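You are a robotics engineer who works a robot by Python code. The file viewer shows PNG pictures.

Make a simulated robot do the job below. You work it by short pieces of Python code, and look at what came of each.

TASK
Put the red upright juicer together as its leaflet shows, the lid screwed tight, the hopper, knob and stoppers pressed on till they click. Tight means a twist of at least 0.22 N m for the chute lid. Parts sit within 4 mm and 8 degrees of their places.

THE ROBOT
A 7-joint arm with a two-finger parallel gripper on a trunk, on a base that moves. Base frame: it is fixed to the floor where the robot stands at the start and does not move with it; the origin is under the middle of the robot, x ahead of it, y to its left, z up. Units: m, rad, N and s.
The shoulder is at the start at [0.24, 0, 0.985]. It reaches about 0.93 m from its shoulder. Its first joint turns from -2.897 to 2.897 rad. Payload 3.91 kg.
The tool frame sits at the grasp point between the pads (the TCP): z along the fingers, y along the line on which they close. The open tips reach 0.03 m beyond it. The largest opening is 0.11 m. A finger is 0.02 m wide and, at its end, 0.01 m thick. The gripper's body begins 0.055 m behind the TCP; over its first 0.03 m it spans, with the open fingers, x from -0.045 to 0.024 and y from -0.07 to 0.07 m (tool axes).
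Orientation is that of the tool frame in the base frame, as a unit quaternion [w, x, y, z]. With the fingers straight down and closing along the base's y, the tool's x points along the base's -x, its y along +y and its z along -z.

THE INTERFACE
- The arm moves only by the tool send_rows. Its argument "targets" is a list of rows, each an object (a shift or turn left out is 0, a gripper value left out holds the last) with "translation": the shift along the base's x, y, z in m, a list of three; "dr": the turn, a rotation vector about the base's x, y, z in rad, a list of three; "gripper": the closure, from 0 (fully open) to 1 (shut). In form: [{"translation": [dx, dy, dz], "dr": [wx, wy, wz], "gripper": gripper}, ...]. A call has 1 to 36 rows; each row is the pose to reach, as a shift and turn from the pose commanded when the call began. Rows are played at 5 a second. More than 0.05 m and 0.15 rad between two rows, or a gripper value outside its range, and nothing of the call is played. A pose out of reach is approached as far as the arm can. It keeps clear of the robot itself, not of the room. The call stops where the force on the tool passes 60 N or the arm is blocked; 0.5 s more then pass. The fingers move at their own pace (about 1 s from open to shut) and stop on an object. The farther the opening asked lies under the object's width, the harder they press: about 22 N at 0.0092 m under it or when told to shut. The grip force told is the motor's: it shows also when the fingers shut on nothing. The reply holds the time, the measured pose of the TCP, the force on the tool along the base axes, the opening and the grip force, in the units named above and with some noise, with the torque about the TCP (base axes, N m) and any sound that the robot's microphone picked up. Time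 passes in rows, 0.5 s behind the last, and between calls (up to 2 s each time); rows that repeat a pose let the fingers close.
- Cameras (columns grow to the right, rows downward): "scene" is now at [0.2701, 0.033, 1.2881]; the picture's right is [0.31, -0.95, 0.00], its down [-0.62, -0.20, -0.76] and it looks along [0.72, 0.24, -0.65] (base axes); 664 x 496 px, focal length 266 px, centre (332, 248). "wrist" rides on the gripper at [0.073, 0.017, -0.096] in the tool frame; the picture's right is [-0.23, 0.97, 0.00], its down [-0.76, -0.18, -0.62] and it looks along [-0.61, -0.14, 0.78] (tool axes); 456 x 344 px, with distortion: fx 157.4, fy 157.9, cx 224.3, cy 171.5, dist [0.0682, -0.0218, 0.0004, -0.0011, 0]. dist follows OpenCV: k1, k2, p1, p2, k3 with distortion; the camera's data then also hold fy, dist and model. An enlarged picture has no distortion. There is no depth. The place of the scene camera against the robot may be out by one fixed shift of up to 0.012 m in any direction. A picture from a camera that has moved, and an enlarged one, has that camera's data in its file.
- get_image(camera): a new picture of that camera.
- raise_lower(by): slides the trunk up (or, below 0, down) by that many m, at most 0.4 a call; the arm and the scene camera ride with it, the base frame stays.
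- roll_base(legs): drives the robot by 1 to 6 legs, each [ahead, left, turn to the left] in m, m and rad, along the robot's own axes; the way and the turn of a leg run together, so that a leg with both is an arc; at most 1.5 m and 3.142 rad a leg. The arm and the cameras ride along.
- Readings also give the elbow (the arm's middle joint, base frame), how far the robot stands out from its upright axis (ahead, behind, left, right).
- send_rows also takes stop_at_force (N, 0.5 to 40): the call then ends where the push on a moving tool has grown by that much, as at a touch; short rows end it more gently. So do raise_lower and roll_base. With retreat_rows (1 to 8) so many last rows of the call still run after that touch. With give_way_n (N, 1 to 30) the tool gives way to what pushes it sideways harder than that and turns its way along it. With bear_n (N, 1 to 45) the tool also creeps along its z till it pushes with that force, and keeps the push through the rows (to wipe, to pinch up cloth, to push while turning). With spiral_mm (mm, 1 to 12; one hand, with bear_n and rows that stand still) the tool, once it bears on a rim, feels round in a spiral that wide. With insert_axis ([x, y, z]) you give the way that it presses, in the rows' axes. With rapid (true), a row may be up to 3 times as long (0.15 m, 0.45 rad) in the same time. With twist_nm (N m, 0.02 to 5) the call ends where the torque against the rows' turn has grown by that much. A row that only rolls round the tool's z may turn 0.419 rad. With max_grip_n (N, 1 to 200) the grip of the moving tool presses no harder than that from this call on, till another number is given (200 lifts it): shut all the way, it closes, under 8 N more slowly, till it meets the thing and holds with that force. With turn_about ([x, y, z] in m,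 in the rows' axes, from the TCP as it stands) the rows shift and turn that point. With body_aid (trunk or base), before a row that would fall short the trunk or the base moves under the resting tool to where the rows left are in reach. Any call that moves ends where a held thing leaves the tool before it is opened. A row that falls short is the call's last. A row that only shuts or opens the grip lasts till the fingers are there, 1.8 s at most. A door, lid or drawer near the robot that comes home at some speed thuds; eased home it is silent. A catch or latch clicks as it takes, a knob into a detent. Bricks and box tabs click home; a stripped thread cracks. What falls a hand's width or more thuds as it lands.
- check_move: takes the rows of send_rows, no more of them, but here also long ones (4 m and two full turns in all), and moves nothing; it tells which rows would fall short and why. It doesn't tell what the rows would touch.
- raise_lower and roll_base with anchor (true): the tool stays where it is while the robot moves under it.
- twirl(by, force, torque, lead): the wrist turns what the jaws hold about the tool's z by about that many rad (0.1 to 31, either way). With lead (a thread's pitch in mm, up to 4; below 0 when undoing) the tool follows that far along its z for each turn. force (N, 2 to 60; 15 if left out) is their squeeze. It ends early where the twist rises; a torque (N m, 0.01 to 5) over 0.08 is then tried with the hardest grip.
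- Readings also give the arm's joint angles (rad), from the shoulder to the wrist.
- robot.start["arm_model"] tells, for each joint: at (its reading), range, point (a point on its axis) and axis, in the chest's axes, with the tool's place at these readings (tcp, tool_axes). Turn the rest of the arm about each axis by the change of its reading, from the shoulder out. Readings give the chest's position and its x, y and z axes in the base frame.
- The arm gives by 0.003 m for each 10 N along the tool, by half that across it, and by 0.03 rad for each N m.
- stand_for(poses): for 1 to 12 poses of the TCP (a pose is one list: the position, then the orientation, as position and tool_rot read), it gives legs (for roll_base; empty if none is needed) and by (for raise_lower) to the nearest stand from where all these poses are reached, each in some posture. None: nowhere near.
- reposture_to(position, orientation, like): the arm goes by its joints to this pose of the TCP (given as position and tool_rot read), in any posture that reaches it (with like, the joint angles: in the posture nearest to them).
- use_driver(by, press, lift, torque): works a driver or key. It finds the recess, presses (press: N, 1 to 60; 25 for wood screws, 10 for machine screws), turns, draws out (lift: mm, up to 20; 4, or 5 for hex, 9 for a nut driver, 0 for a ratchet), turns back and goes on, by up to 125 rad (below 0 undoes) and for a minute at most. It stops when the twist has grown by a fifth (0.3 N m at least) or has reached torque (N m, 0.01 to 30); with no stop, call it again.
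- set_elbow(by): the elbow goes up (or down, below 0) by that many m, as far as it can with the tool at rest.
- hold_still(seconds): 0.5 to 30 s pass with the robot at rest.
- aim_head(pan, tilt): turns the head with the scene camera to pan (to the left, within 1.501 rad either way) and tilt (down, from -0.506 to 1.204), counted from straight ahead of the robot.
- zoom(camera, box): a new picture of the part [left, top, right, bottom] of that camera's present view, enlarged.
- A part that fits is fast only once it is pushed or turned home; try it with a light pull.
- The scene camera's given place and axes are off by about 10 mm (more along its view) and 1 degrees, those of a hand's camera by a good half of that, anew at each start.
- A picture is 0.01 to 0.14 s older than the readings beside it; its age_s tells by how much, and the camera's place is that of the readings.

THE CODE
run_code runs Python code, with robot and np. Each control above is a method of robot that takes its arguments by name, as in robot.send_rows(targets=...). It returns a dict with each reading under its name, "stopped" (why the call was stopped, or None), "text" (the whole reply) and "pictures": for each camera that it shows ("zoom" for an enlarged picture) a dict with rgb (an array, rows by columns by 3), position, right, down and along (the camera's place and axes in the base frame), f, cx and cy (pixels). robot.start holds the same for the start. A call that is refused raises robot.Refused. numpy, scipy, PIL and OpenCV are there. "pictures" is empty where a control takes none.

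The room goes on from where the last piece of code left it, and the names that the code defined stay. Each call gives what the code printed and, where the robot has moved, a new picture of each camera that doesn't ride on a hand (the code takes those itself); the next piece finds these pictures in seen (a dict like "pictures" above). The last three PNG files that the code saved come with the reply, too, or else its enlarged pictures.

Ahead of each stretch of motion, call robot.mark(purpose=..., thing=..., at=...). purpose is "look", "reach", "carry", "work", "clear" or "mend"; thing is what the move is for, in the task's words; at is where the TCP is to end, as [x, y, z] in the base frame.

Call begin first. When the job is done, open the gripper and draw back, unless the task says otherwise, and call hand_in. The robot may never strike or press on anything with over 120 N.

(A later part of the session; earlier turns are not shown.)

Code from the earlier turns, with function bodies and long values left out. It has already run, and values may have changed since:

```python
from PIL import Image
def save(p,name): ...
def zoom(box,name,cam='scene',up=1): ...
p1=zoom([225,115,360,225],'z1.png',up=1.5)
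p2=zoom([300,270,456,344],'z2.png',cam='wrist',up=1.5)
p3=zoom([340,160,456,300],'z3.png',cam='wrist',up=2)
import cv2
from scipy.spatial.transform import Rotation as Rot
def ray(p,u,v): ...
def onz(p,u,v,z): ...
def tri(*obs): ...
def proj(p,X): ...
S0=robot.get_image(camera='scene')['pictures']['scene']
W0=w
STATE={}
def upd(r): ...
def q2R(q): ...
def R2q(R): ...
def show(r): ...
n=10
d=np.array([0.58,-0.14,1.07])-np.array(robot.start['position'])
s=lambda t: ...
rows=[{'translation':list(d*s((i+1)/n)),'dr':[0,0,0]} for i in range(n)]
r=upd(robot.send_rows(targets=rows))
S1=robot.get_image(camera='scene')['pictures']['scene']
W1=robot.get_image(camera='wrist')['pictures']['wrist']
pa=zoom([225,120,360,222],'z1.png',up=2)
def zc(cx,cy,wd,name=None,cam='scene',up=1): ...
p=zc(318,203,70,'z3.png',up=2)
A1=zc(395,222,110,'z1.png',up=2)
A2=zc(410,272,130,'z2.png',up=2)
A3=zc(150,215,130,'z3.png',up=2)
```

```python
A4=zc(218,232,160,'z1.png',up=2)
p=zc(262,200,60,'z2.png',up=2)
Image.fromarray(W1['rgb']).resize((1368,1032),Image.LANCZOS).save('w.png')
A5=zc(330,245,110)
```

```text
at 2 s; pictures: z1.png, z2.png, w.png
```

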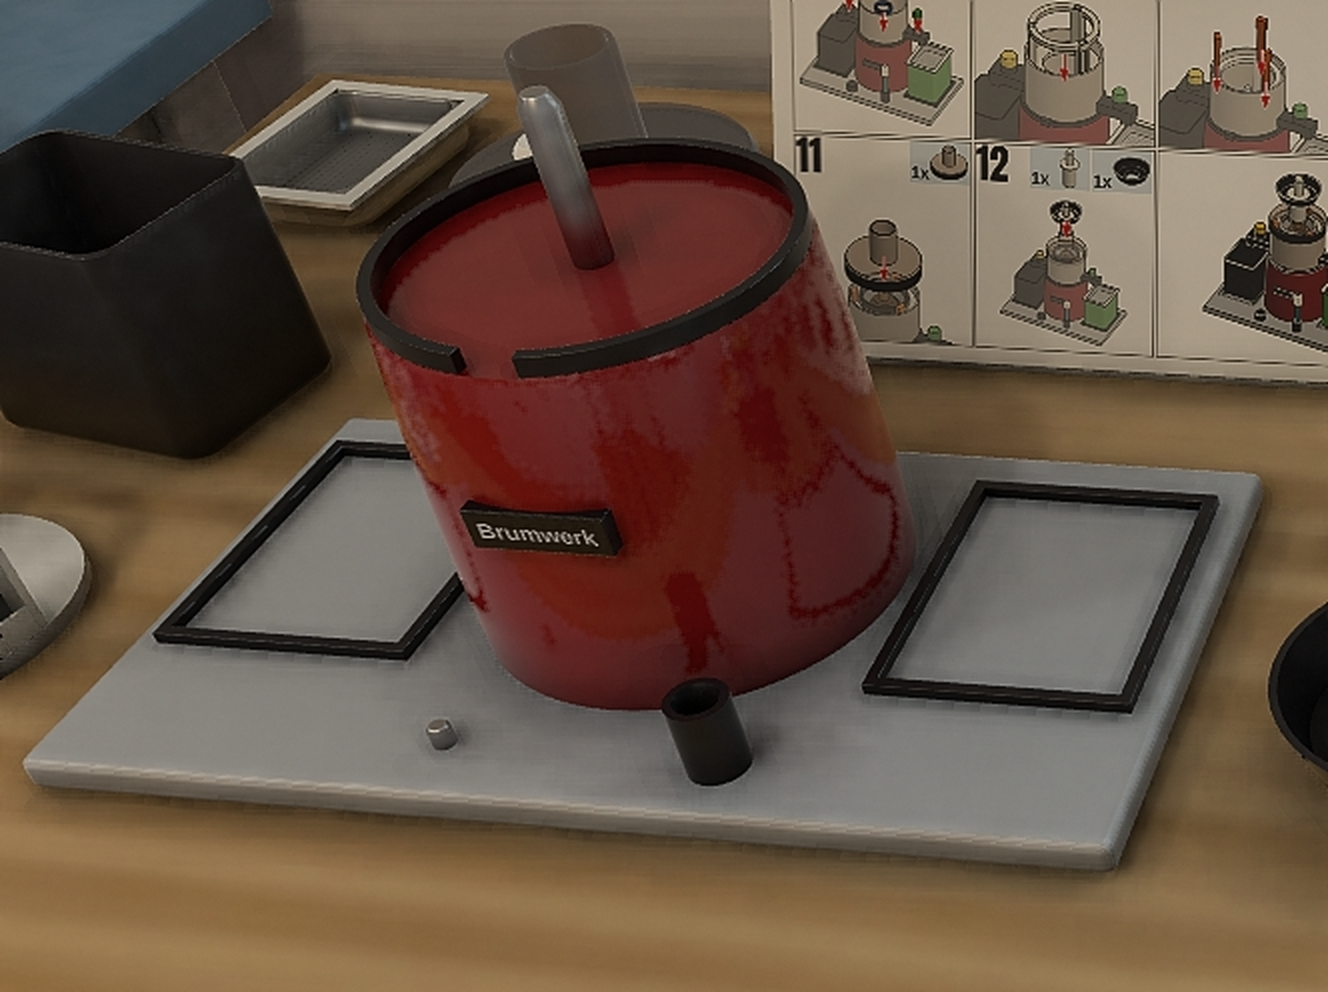

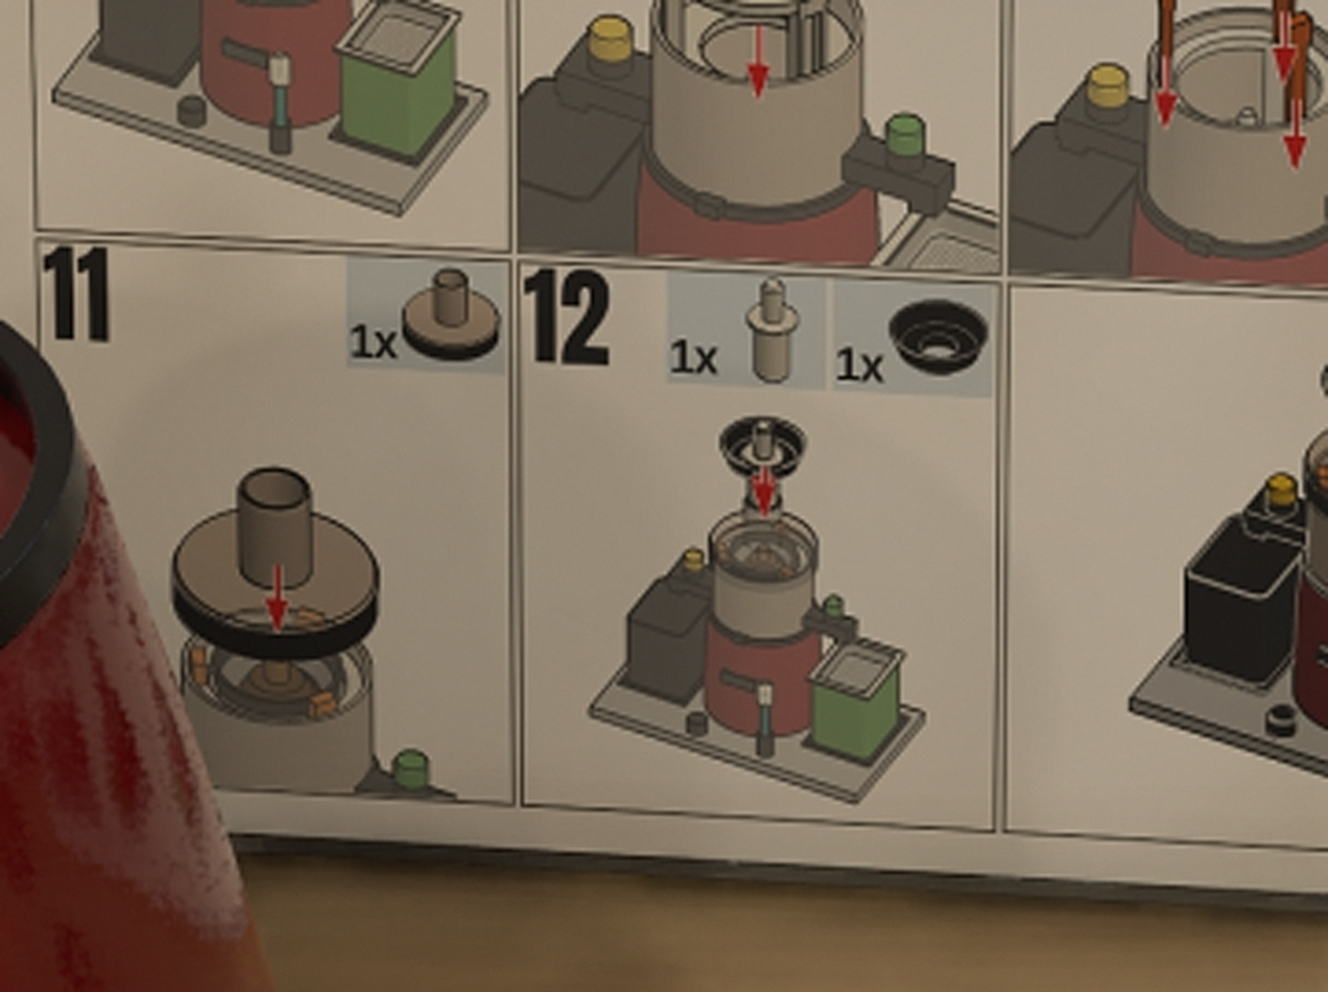

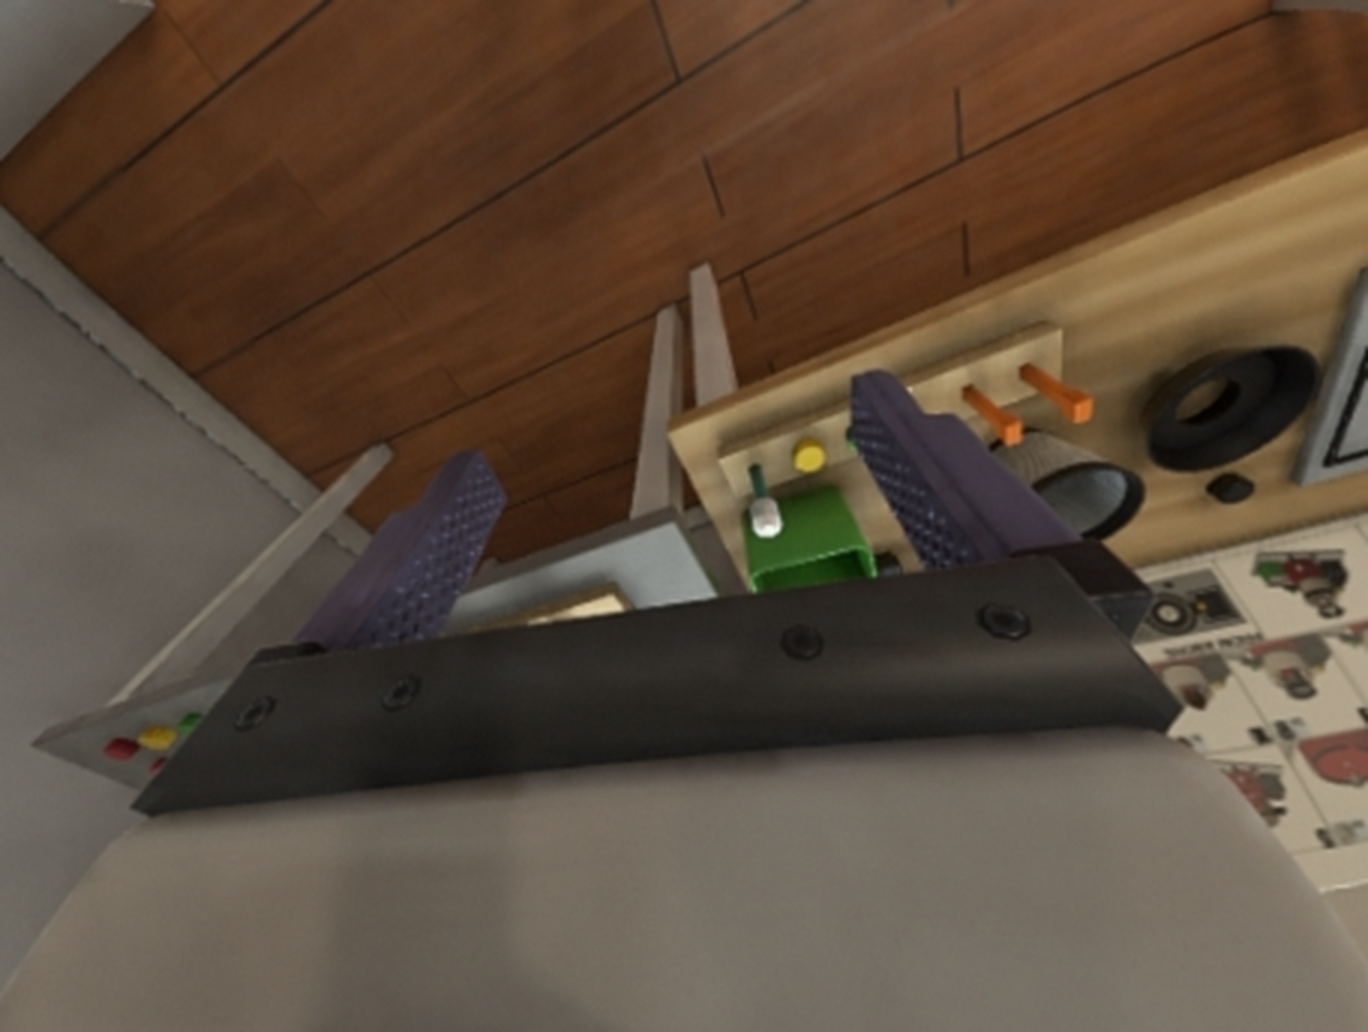

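```python
B1=zc(270,160,100,'z1.png',cam='wrist',up=2.5)
B2=zc(385,140,140,'z2.png',cam='wrist',up=2.5)
A6=zc(560,250,200,'z3.png',up=2)
print(B1['rgb'].shape,{k:v for k,v in B1.items() if k!='rgb'})
```

```text
(347, 456, 3) {'position': array([ 0.5051, -0.1232,  1.1677]), 'right': array([0.227 , 0.9739, 0.0016]), 'down': array([ 0.7625, -0.1787,  0.6218]), 'along': array([ 0.6059, -0.1399, -0.7832]), 'f': 729.8, 'cx': 20.1, 'cy': 226.1, 'age_s': 0.093}
at 2 s; pictures: z1.png, z2.png, z3.png
```

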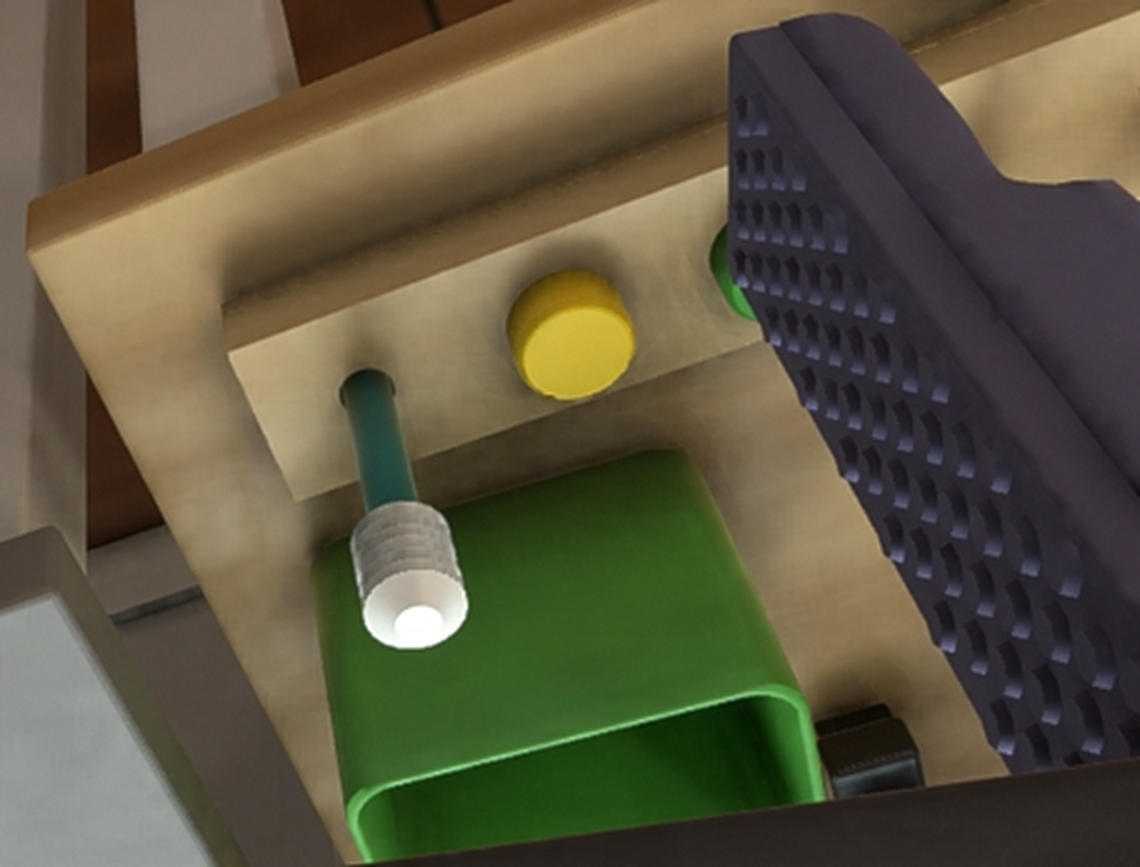

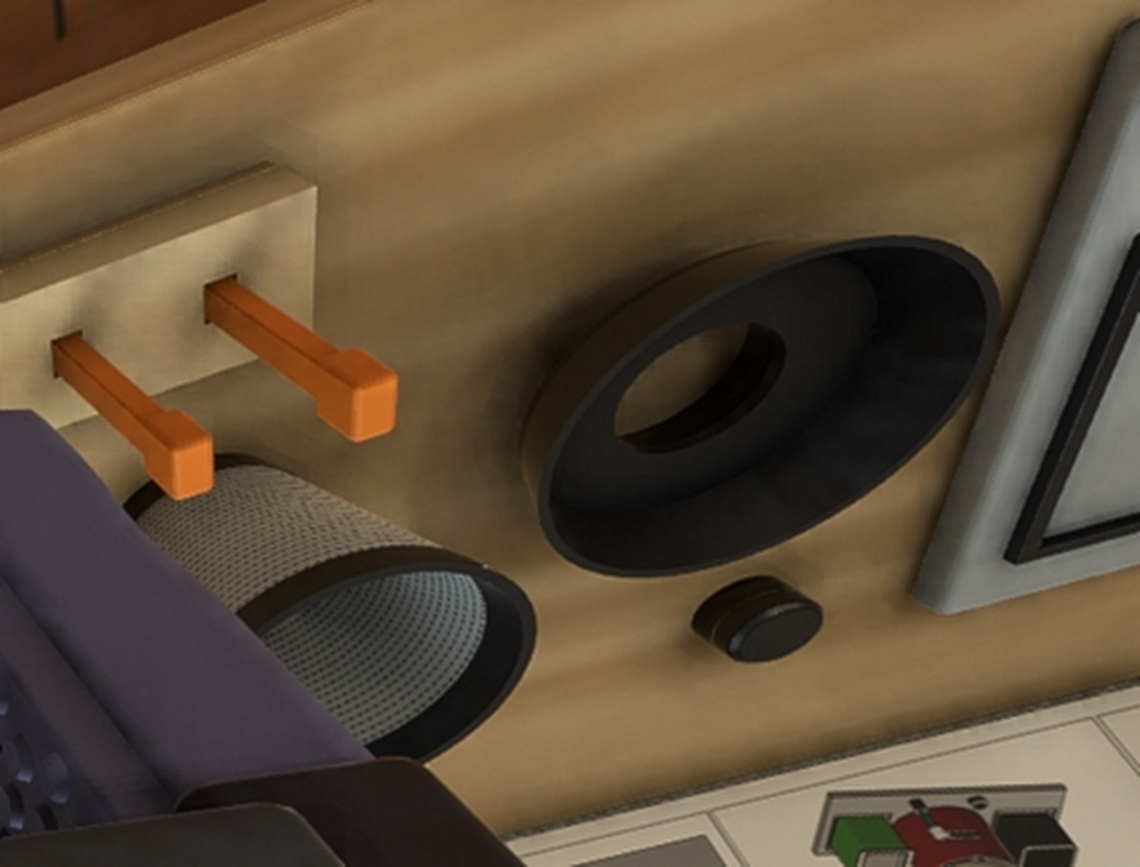

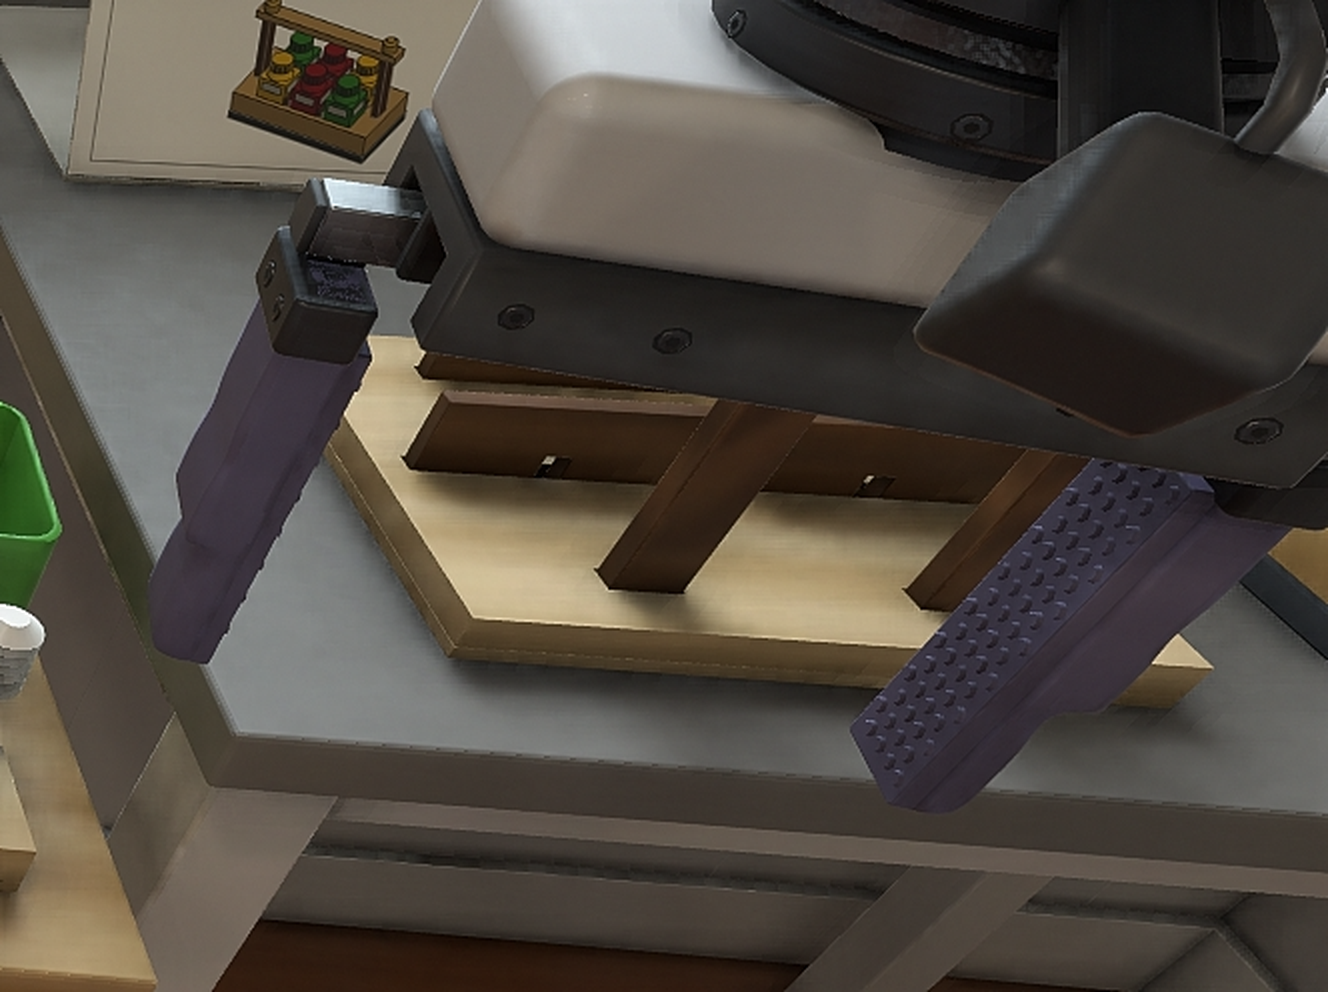

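```python
pts={'rTFR':((A2,1228/2,817/2),(B1,229/2.5,352/2.5)),
'rBFR':((A2,1201/2,879/2),(B1,222/2.5,305/2.5)),
'rTBR':((A2,1178/2,657/2),(B1,298/2.5,500/2.5)),
'rTFL':((A2,24/2,720/2),(B2,317/2.5,186/2.5)),
'rBFL':((A2,20/2,780/2),(B2,272/2.5,162/2.5)),
'brushtop':((A2,1196/2,458/2),(B1,418/2.5,626/2.5)),
'yeltop':((A2,882/2,667/2),(B1,578/2.5,352/2.5)),
'b1top':((A2,146/2,441/2),(B2,378/2.5,405/2.5)),
'b2top':((A2,331/2,456/2),(B2,195/2.5,468/2.5)),
'frameRBR':((A4,1218/2,496/2),(B2,1007/2.5,561/2.5)),
}
for k,v in pts.items(): print(k,tri(*v))
print('w0-w1 yellow',tri((W0,176.5,176.7),(W1,269.7,152.5)))
print('w0-w1 b1',tri((W0,225.5,171.5),(W1,361.5,136.5)))
# finger tip corners
T=np.array(r['position']); 
for nm,P in [('R inner front',T+[-0.01,-0.0551,-0.03]),('R inner back',T+[0.01,-0.0551,-0.03]),('L inner front',T+[-0.01,0.0551,-0.03]),('L inner back',T+[0.01,0.0551,-0.03])]:
    print(nm,proj(A6,P)*2,proj(B1,P)*2.5)
```

```text
rTFR (array([ 0.7387, -0.1366,  0.7899]), [0.004808726975629162, 0.004808726975629131])
rBFR (array([ 0.738 , -0.1369,  0.7683]), [0.005216401998628449, 0.005216401998628603])
rTBR (array([ 0.7827, -0.1266,  0.7938]), [0.0050749138210247945, 0.005074913821024711])
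rTFL (array([0.6832, 0.1319, 0.7902]), [0.007074146243613591, 0.007074146243613725])
rBFL (array([0.6833, 0.1323, 0.7682]), [0.0075033335452603335, 0.0075033335452602155])
brushtop (array([ 0.7587, -0.1061,  0.8764]), [0.004329498652586722, 0.004329498652586846])
yeltop (array([ 0.7466, -0.0574,  0.8052]), [0.005176989465661488, 0.005176989465661548])
b1top (array([0.7116, 0.1132, 0.8602]), [0.005828449324365113, 0.005828449324364937])
b2top (array([0.7207, 0.0727, 0.8596]), [0.005870928859672759, 0.005870928859672837])
frameRBR (array([0.8659, 0.3858, 0.7894]), [0.009018989349566303, 0.009018989349566306])
w0-w1 yellow (array([ 0.7552, -0.0534,  0.7941]), [0.0021564541177344567, 0.0021564541177344337])
w0-w1 b1 (array([0.7188, 0.1194, 0.8581]), [0.0006168093454267518, 0.0006168093454269805])
R inner front [[853.2624 765.6971]] [[-635.1953  329.7032]]
R inner back [[812.917  688.4412]] [[-530.8531  522.6576]]
L inner front [[190.5276 630.0072]] [[773.9835  28.7593]]
L inner back [[179.6204 563.8004]] [[770.5917 267.8336]]
at 2 s; pictures: none, as the robot has not moved
```

```python
for i in range(3):
    g=robot.get_image(camera='wrist'); print(g['pictures']['wrist']['position'],g['pictures']['wrist']['along'],[k for k in g.keys()])
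for i in range(2):
    g=robot.get_image(camera='scene'); print(g['pictures']['scene']['position'],g['pictures']['scene']['along'])
C1=zc(130,195,140,'z1.png',cam='wrist',up=2.5)
C2=zc(310,175,150,'z2.png',cam='wrist',up=2.5)
A7=zc(460,300,110,'z3.png',up=2)
```

```text
[ 0.5051 -0.1232  1.1677] [ 0.6059 -0.1399 -0.7832] ['stopped', 'text', 'taken', 'pictures']
[ 0.5051 -0.1232  1.1677] [ 0.6059 -0.1399 -0.7832] ['stopped', 'text', 'taken', 'pictures']
[ 0.5051 -0.1232  1.1677] [ 0.6059 -0.1399 -0.7832] ['stopped', 'text', 'taken', 'pictures']
[0.2702 0.0329 1.2879] [ 0.7226  0.2387 -0.6487]
[0.2702 0.0329 1.2879] [ 0.7226  0.2387 -0.6487]
at 2 s; pictures: z1.png, z2.png, z3.png
```

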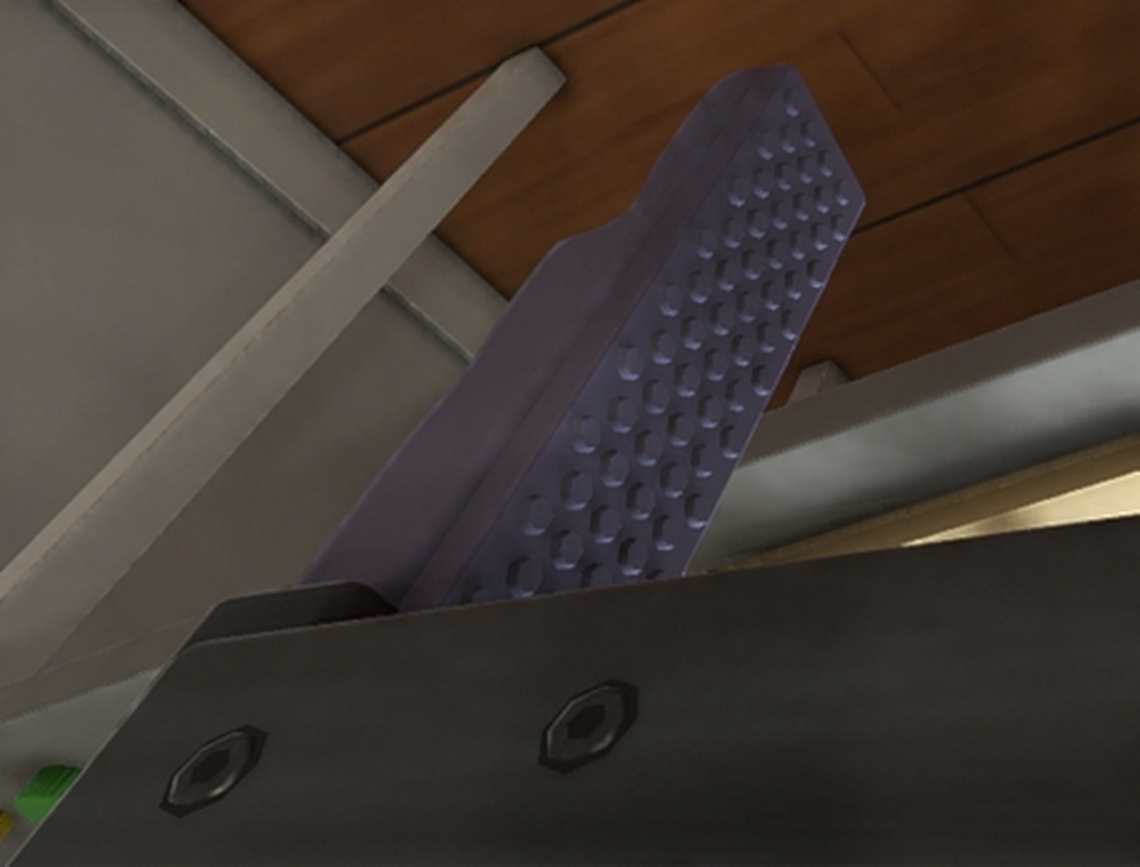

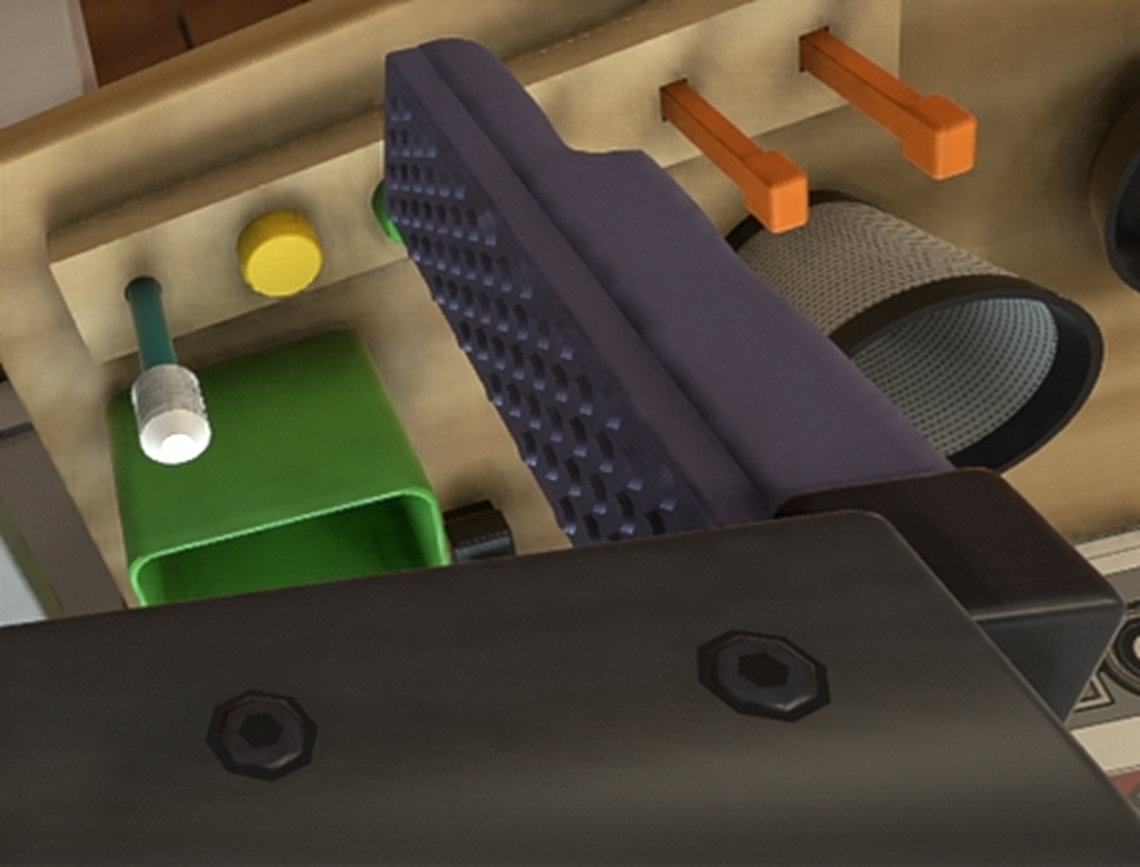

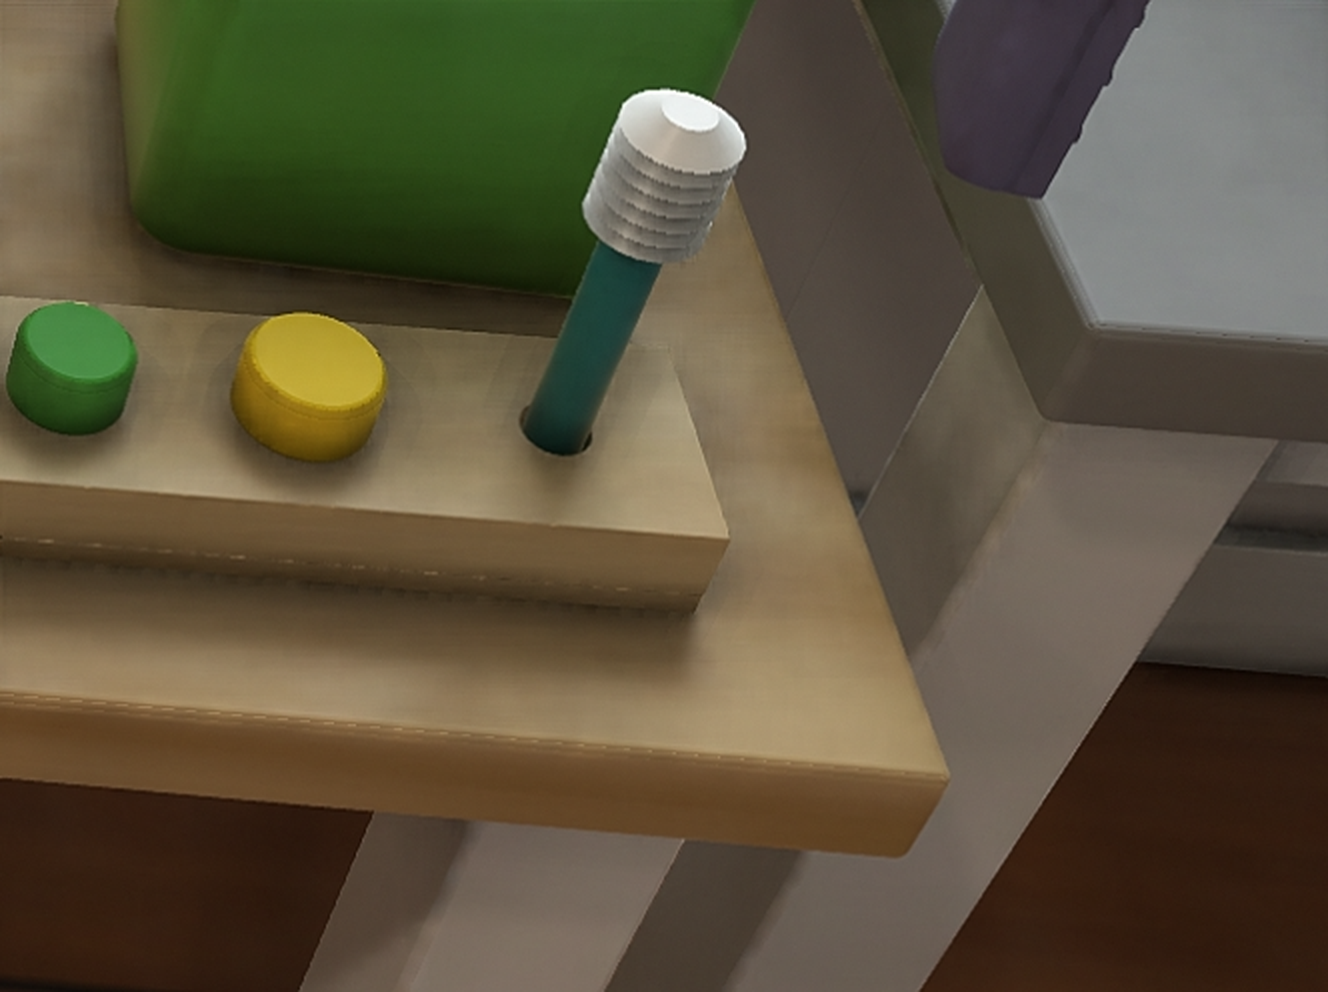

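```python
print(g['text'],g['taken'])
print({k:v for k,v in robot.start['pictures']['wrist'].items() if k!='rgb'})
print({k:v for k,v in W0.items() if k!='rgb'})
print(robot.check_move(targets=[{'translation':[0,0,0]}]))
print(robot.stand_for(poses=[[1.2,0.12,0.8,0,0,1,0]]))
print([a for a in dir(robot) if not a.startswith('_')])
```

```text
taken 
{'position': array([0.4596, 0.1763, 1.1897]), 'right': array([0.2272, 0.9738, 0.0002]), 'down': array([ 0.7612, -0.1777,  0.6237]), 'along': array([ 0.6074, -0.1416, -0.7817]), 'f': 157.4, 'cx': 224.3, 'cy': 171.5, 'fy': 157.9, 'dist': array([ 0.0682, -0.0218,  0.0004, -0.0011,  0.    ]), 'model': 'radial', 'age_s': 0.083}
{'position': array([0.4596, 0.1763, 1.1897]), 'right': array([0.2272, 0.9738, 0.0002]), 'down': array([ 0.7612, -0.1777,  0.6237]), 'along': array([ 0.6074, -0.1416, -0.7817]), 'f': 157.4, 'cx': 224.3, 'cy': 171.5, 'fy': 157.9, 'dist': array([ 0.0682, -0.0218,  0.0004, -0.0011,  0.    ]), 'model': 'radial', 'age_s': 0.083}
{'stopped': None, 'text': 'every row is in reach', 'every row is in reach': '', 'pictures': {}}
{'stopped': None, 'text': 'legs: [[0.375, 0.075, 0.0]]\nby: 0.0', 'legs': [[0.375, 0.075, 0.0]], 'by': 0.0, 'pictures': {}}
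['Refused', 'start']
at 2 s; pictures: scene
```

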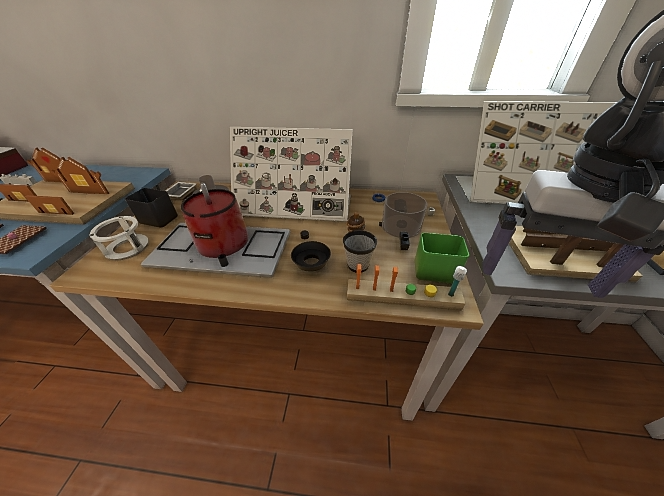

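```python
from scipy.optimize import least_squares
def camR(p):
    M=np.stack([p['right'],p['down'],p['along']],1).astype(float)
    U,_,Vt=np.linalg.svd(M); return U@Vt
R0=Rot.from_quat([0,1,0,0])   # tool down, x to -x
MR=R0.as_matrix().T@camR(W0)  # given wrist cam axes in tool frame
Mt=np.array([0.0728,0.0167,-0.0972])
def toolpose(pw):
    R=camR(pw)@MR.T; return np.array(pw['position'])-R@Mt,R
def tag(p,cam,pw=None,stand=0):
    p['cam']=cam; p['stand']=stand
    p['G']=pw if pw is not None else p
    return p
for p in (W0,W1,B1,B2,C1,C2,p2,p3): tag(p,'w')
for p in (S0,p1): tag(p,'s',W0)
for p in (S1,A1,A2,A3,A4,A5,A6,A7,pa): tag(p,'s',W1)
CAL={'s':np.zeros(6),'w':np.zeros(6)}
def cor(p,cal=None):
    c=(cal or CAL)[p['cam']]; R=camR(p); q=dict(p)
    q['position']=np.array(p['position'])+R@c[3:]
    R2=R@Rot.from_rotvec(c[:3]).as_matrix()
    q['right'],q['down'],q['along']=R2.T
    return q
OBS=[]  # (name,pic,u,v,sigma_px)
def ob(name,p,u,v,up=1,s=1.0): OBS.append((name,p,u/up,v/up,s))
for k,v in pts.items():
    for p,u,vv in v: ob(k,p,u,vv,1,1.0 if k not in('rBFR','rBFL') else 2)
ob('tabFR',A7,946,774,2);ob('tabFR',B1,28,254,2.5)
ob('rTFR',A7,728,540,2);ob('brushtop',A7,691,113,2);ob('yeltop',A7,316,360,2)
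ob('grayFL',A7,1093,326,2,2);ob('grayFL',B1,53,595,2.5,2)
ob('yeltop',W0,529,531,3,0.7);ob('b1top',W0,676,515,3,0.7);ob('b2top',W0,635,526,3,0.7);ob('rTFL',W0,692,440,3,0.8)
ob('knobtop',B2,778,632,2.5,1.5);ob('knobtop',W0,892,554,3,0.8)
ob('peg',A4,439,728,2,1.5);ob('peg',W0,1263,306,3,0.8)
ob('sock',A4,697,700,2,1.5);ob('sock',W0,1136,368,3,1.0)
ob('frameRFL',A4,863,688,2,1.5);ob('frameRFL',W0,1059,417,3,0.8)
ob('leafTL',pa,55,65,2,1);ob('leafTL',p3,797,600,2,1.5)
# tool points
ob('T:s1',C2,763,675,2.5);ob('T:s2',C2,262,735,2.5);ob('T:s3',C1,589,726,2.5);ob('T:s4',C1,214,770,2.5)
ob('T:s1',A6,516,317,2);ob('T:s2',A6,672,341,2);ob('T:s4',A6,1259,431,2)
ob('T:s1',p1,243,468,1.5);ob('T:s2',p1,353,485,1.5);ob('T:s3',p1,636,530,1.5);ob('T:s4',p1,761,549,1.5)
ob('T:Rf',C1,795,66,2.5,2);ob('T:Rb',C1,865,201,2.5,2);ob('T:Lf',C2,387,54,2.5,2);ob('T:Lb',C2,386,212,2.5,3)
ob('T:Rf',A6,888,801,2,2);ob('T:Rb',A6,850,731,2,2);ob('T:Lf',A6,208,663,2,2)
def toolpts(t):
    sx,sz,a,b,fx,fy,fz=t
    return {'T:s1':[sx,a,sz],'T:s2':[sx,b,sz],'T:s3':[sx,-b,sz],'T:s4':[sx,-a,sz],'T:Rf':[fx,-fy,fz],'T:Rb':[-fx,-fy,fz],'T:Lf':[fx,fy,fz],'T:Lb':[-fx,fy,fz]}
TP0=np.array([0.024,-0.062,0.05,0.025,0.0095,0.0553,0.03]); TPs=np.array([0.003,0.01,0.02,0.02,0.0007,0.0005,0.001]); TP=TP0.copy()
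SAMEZ=[['rTFR','rTBR','rTFL'],['rBFR','rBFL','tabFR'],['b1top','b2top'],['frameRBR','frameRFL']]
VERT=[['rTFR','rBFR'],['rTFL','rBFL']]
PT={}; FIX={}
def BA(verbose=True):
    global TP
    names=sorted({o[0] for o in OBS if not o[0].startswith('T:')})
    X0=[]
    for n in names:
        if n in PT: X0.append(PT[n])
        else:
            oo=[(cor(o[1]),o[2],o[3]) for o in OBS if o[0]==n]
            P=np.array([q[0]['position'] for q in oo])
            X0.append(tri(*oo)[0] if np.ptp(P,axis=0).max()>0.02 else onz(*oo[0],0.77))
    pics={id(o[1]):o[1] for o in OBS}
    grp={k:[o for o in OBS if id(o[1])==k] for k in pics}
    tps={k:toolpose(p['G']) for k,p in pics.items()}
    def res(x,lab=False):
        cal={'s':x[:6],'w':x[6:12]}; tp=toolpts(x[12:19]); X=dict(zip(names,x[19:].reshape(-1,3)))
        out=[];L=[]
        for k,p in pics.items():
            q=cor(p,cal); t,R=tps[k]
            P=np.array([t+R@np.array(tp[o[0]]) if o[0].startswith('T:') else X[o[0]] for o in grp[k]])
            uv=proj(q,P); dist=np.linalg.norm(P-q['position'],axis=1)
            for o,a,dd in zip(grp[k],uv,dist):
                sg=np.hypot(o[4],(0 if (o[0].startswith('T:') and p['cam']=='w') else 0.0004*p['f']/dd))
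                out+=[(a[0]-o[2])/sg,(a[1]-o[3])/sg]; L.append((o[0],p['cam'],(a-o[2:4])*dd/p['f']*1000,np.hypot(*out[-2:])))
        if lab: return L
        out+=list(x[:3]/0.012)+list(x[3:6]/0.009)+list(x[6:9]/0.007)+list(x[9:12]/0.004)+list((x[12:19]-TP0)/TPs)
        for g in SAMEZ:
            z=[X[n][2] for n in g if n in X]; out+=[(a-np.mean(z))/0.0003 for a in z]
        for a,b in VERT: out+=list((X[a][:2]-X[b][:2])/0.0003)
        for n,(ax,val,sg) in FIX.items():
            if n in X: out.append((X[n][ax]-val)/sg)
        out+=list((x[19:]-np.ravel(X0))/1.0)
        return np.array(out)
    x0=np.concatenate([CAL['s'],CAL['w'],TP,np.ravel(X0)])
    s=least_squares(res,x0,loss='soft_l1',f_scale=2,x_scale=0.001)
    x=s.x; CAL['s']=x[:6];CAL['w']=x[6:12];TP=x[12:19]
    cov=np.linalg.inv(s.jac.T@s.jac); sd=np.sqrt(np.diag(cov))
    for i,n in enumerate(names): PT[n]=x[19+3*i:22+3*i]
    print('cost',s.cost,'n',len(s.fun)-len(x0))
    print('s',x[:6]*1000,'sd',sd[:6]*1000);print('w',x[6:12]*1000,'sd',sd[6:12]*1000);print('tp',TP*1000)
    if verbose:
        for i,n in enumerate(names): print(n,PT[n],sd[19+3*i:22+3*i]*1000)
    for l in res(x,True):
        if l[3]>2: print('  big',l)
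BA()
```

```text
cost 15.315648813437402 n 132
s [  0.6283 -14.8163   7.8054   2.528   -8.3765  -1.3787] sd [5.0692 2.3851 1.1397 0.8701 1.9865 1.108 ]
w [  2.5875  -7.5554 -15.2802   4.949    0.8785   0.5548] sd [5.1731 2.2617 1.7307 0.3025 0.9716 1.0868]
tp [ 23.566  -63.6561  45.9154  25.2088   9.4928  55.6908  30.1033]
b1top [0.7178 0.1208 0.8551] [1.6426 0.8363 1.8583]
b2top [0.7264 0.0795 0.855 ] [1.6375 0.778  1.8616]
brushtop [ 0.7665 -0.1017  0.8714] [2.4424 0.8151 2.5607]
frameRBR [0.8806 0.4068 0.7745] [3.1202 2.4399 3.18  ]
frameRFL [0.742  0.4774 0.7745] [2.784  2.2702 3.2068]
grayFL [ 0.7712 -0.1822  0.8353] [4.9622 2.0716 5.1055]
knobtop [0.8928 0.3403 0.7778] [4.1934 4.038  4.4   ]
leafTL [1.0574 0.6607 1.0317] [20.002  16.5305  7.0965]
peg [0.6708 0.5971 0.7833] [ 7.048  10.9906 10.096 ]
rBFL [0.6896 0.1407 0.7589] [1.9518 0.9852 2.2749]
rBFR [ 0.7472 -0.1333  0.7588] [2.0667 0.9109 2.2779]
rTBR [ 0.7955 -0.1232  0.7819] [2.3828 0.9835 2.0805]
rTFL [0.6896 0.1407 0.7819] [1.9349 0.964  2.0547]
rTFR [ 0.7472 -0.1332  0.7819] [2.0531 0.8786 2.0689]
sock [0.6867 0.4955 0.8112] [ 9.9009 11.5347 12.4074]
tabFR [ 0.7221 -0.178   0.7588] [2.0435 1.0344 2.2851]
yeltop [ 0.7549 -0.0521  0.7975] [2.1898 0.7718 2.4277]
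at 2 s; pictures: none, as the robot has not moved
```

```python
ZT=0.759; YAW=0.2073
def Rz(a): return Rot.from_rotvec([0,0,a]).as_matrix()
def toT(P): return np.asarray(P)@Rz(YAW)      # table frame: (in,left,z)
def frT(P): return np.asarray(P,float)@Rz(YAW).T
def m(p,u,v,z,up=2): return toT(onz(cor(p),u/up,v/up,z))
def hgt(p,u,v,XY,up=2):
    o,d=ray(cor(p),u/up,v/up); XY=frT([XY[0],XY[1],0])[:2]; s=((XY-o[:2])@d[:2])/(d[:2]@d[:2]); return o[2]+s*d[2]
print('table',[m(S1,*q,ZT,1) for q in [(482,322),(52,285),(442,192),(187,180)]], m(A1,1158,137,ZT), m(A3,935,152,ZT))
zp=ZT+0.012
print('plate',[m(A4,*q,zp) for q in [(22,760),(1115,848),(1264,474),(350,419)]])
zf=zp+0.004
print('frameL',[m(A4,*q,zf) for q in [(153,632),(408,650),(336,441)]], 'inner',[m(A4,*q,zf) for q in [(176,626),(398,641),(346,446)]])
print('frameR',[m(A4,*q,zf) for q in [(863,685),(1134,702),(1218,496),(977,481)]],'inner',[m(A4,*q,zf) for q in [(880,676),(1122,692),(1203,502),(986,488)]])
print('peg base',m(A4,443,740,zp),'sock base',m(A4,720,762,zp))
print('knob',m(A5,0,0,ZT,1) if 0 else toT(PT['knobtop']))
print('blackbin bottom',m(A3,545,580,ZT),m(A3,785,630,ZT),m(A3,955,505,ZT))
print('cage',m(A3,430,835,ZT))
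print('tray',[m(A3,*q,ZT+0.022) for q in [(975,315),(1145,174),(948,158)]])
print('ring',m(A1,470,212,ZT),'coupling',m(A1,1088,400,ZT),'bowl',m(A1,745,545,ZT),'auger',m(A1,200,600,ZT),'basket',m(A2,140,440,ZT))
print('green',m(A2,735,570,ZT),m(A2,705,400,ZT))
print('leaflet',m(pa,1195,985,ZT),m(A4,880,370,ZT),toT(PT['leafTL']))
print('hopper',m(S1,311,260,ZT,1))
print('robot',toT([0,0,0]),'shoulder',toT([0.24,0,0.985]))
for k in PT: print(k,toT(PT[k]))
```

```text
table [array([ 0.6722, -0.3201,  0.759 ]), array([0.6699, 0.7991, 0.759 ]), array([ 1.2937, -0.3471,  0.759 ]), array([1.306 , 0.7646, 0.759 ])] [ 1.2895 -0.3225  0.759 ] [1.2897 0.8055 0.759 ]
plate [array([0.7617, 0.5963, 0.771 ]), array([0.7596, 0.2041, 0.771 ]), array([0.9676, 0.2041, 0.771 ]), array([0.9685, 0.5955, 0.771 ])]
frameL [array([0.8267, 0.5883, 0.775 ]), array([0.8265, 0.4882, 0.775 ]), array([0.9478, 0.5878, 0.775 ])] inner [array([0.8307, 0.5819, 0.775 ]), array([0.8309, 0.4946, 0.775 ]), array([0.9449, 0.5817, 0.775 ])]
frameR [array([0.8248, 0.315 , 0.775 ]), array([0.8258, 0.2161, 0.775 ]), array([0.9463, 0.2169, 0.775 ]), array([0.9467, 0.3151, 0.775 ])] inner [array([0.8301, 0.3107, 0.775 ]), array([0.8304, 0.2218, 0.775 ]), array([0.9419, 0.2218, 0.775 ]), array([0.9425, 0.31  , 0.775 ])]
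peg base [0.7863 0.4541 0.771 ] sock base [0.7856 0.3521 0.771 ]
knob [0.9437 0.1493 0.7778]
blackbin bottom [0.9669 0.7582 0.759 ] [0.9473 0.6556 0.759 ] [1.0253 0.64   0.759 ]
cage [0.835  0.7014 0.759 ]
tray [array([1.1195, 0.6783, 0.781 ]), array([1.2368, 0.6715, 0.781 ]), array([1.2434, 0.7628, 0.781 ])]
ring [ 1.2186 -0.0921  0.759 ] coupling [ 1.1235 -0.2737  0.759 ] bowl [ 1.0387 -0.1663  0.759 ] auger [ 0.9979 -0.0144  0.759 ] basket [ 0.8267 -0.0286  0.759 ]
green [ 0.7934 -0.1876  0.759 ] [ 0.8592 -0.1872  0.759 ]
leaflet [1.0494 0.0212 0.759 ] [1.0423 0.3956 0.759 ] [1.1707 0.4289 1.0317]
hopper [0.8399 0.1123 0.759 ]
robot [0. 0. 0.] shoulder [ 0.2349 -0.0494  0.985 ]
b1top [ 0.7273 -0.0295  0.8551]
b2top [ 0.7272 -0.0717  0.855 ]
brushtop [ 0.7292 -0.2573  0.8714]
frameRBR [0.9455 0.2168 0.7745]
frameRFL [0.8244 0.3145 0.7745]
grayFL [ 0.7172 -0.337   0.8353]
knobtop [0.9437 0.1493 0.7778]
leafTL [1.1707 0.4289 1.0317]
peg [0.7793 0.4462 0.7833]
rBFL [ 0.7038 -0.0043  0.7589]
rBFR [ 0.7038 -0.2842  0.7588]
rTBR [ 0.7531 -0.2843  0.7819]
rTFL [ 0.7038 -0.0043  0.7819]
rTFR [ 0.7038 -0.2841  0.7819]
sock [0.774  0.3435 0.8112]
tabFR [ 0.67   -0.3229  0.7588]
yeltop [ 0.7281 -0.2064  0.7975]
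at 2 s; pictures: none, as the robot has not moved
```

```python
import time
STAND=[0]
def mosaic(cam,box,k=6,pw=None):
    """sharp pinhole mosaic of box (in the pixels of the plain view)"""
    W,H=(664,496) if cam=='scene' else (456,344)
    full=robot.get_image(camera=cam)['pictures'][cam]
    if pw is None: pw=full if cam=='wrist' else robot.get_image(camera='wrist')['pictures']['wrist']
    tw,th=W/k,H/k
    nx=max(1,int(np.ceil((box[2]-box[0]-tw*0.1)/(tw*0.9))));ny=max(1,int(np.ceil((box[3]-box[1]-th*0.1)/(th*0.9))))
    xs=np.linspace(box[0],box[2]-tw,nx) if nx>1 else [(box[0]+box[2]-tw)/2]
    ys=np.linspace(box[1],box[3]-th,ny) if ny>1 else [(box[1]+box[3]-th)/2]
    tiles=[]
    for y in ys:
        for x in xs:
            x=min(max(x,0),W-tw);y=min(max(y,0),H-th)
            tiles.append(robot.zoom(camera=cam,box=[float(x),float(y),float(x+tw),float(y+th)])['pictures']['zoom'])
    F=full['f']*k
    ex=np.array([[-t['cx']/t['f'],-t['cy']/t['f'],(t['rgb'].shape[1]-t['cx'])/t['f'],(t['rgb'].shape[0]-t['cy'])/t['f']] for t in tiles])
    cx,cy=-np.floor(ex[:,0].min()*F),-np.floor(ex[:,1].min()*F); w_,h_=int(ex[:,2].max()*F+cx),int(ex[:,3].max()*F+cy)
    acc=np.zeros((h_,w_,3),np.float32);wt=np.zeros((h_,w_),np.float32)
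    for t in tiles:
        s=F/t['f']; M=np.array([[s,0,cx+s*(0.5-t['cx'])-0.5],[0,s,cy+s*(0.5-t['cy'])-0.5]])
        hh,ww=t['rgb'].shape[:2]; yy,xx=np.mgrid[:hh,:ww]
        a=np.minimum(np.minimum(xx,ww-1-xx),np.minimum(yy,hh-1-yy)).astype(np.float32).clip(0,30)**2+1e-3
        a=cv2.warpAffine(a,M,(w_,h_)); acc+=cv2.warpAffine(t['rgb'].astype(np.float32),M,(w_,h_),flags=cv2.INTER_CUBIC,borderMode=cv2.BORDER_REPLICATE)*a[...,None]; wt+=a
    p={k_:full[k_] for k_ in ('position','right','down','along')}
    p.update(f=F,cx=cx,cy=cy,rgb=(acc/np.maximum(wt,1e-9)[...,None]).clip(0,255).astype(np.uint8),full=full)
    return tag(p,cam[0],pw,STAND[0])
t0=time.time()
M1=mosaic('scene',[45,120,495,335]); print(time.time()-t0,M1['rgb'].shape)
def crop(p,u0,v0,w_,h_,name=None,up=2,gam=1.0):
    u0=int(round(u0));v0=int(round(v0));w_=int(w_);h_=int(h_)
    M=np.array([[up,0,up*(0.5-u0)-0.5],[0,up,up*(0.5-v0)-0.5]],float)
    im=cv2.warpAffine(p['rgb'],M,(int(w_*up),int(h_*up)),flags=cv2.INTER_CUBIC)
    if gam!=1: im=(255*(im/255.)**gam).astype(np.uint8)
    q=dict(p); q.update(rgb=im,f=p['f']*up,cx=(p['cx']-u0)*up,cy=(p['cy']-v0)*up)
    if 'fy' in p: q['fy']=p['fy']*up
    if name: Image.fromarray(im).save(name)
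    return q
def look(p,PTt,size,name=None,px=900,gam=1.0,asp=1.0):
    """crop of p round a table-frame point, size in m"""
    q=cor(p); X=frT(PTt); u,v=proj(q,X)[0]; d=(X-q['position'])@q['along']; w_=size*p['f']/d
    return crop(p,u-w_/2,v-w_*asp/2,w_,w_*asp,name,px/int(w_),gam)
Image.fromarray(M1['rgb']).resize((M1['rgb'].shape[1]*2//3,M1['rgb'].shape[0]*2//3),Image.LANCZOS).save('m.png')
```

```text
23.95398187637329 (1291, 2701, 3)
at 2 s; pictures: m.png
```

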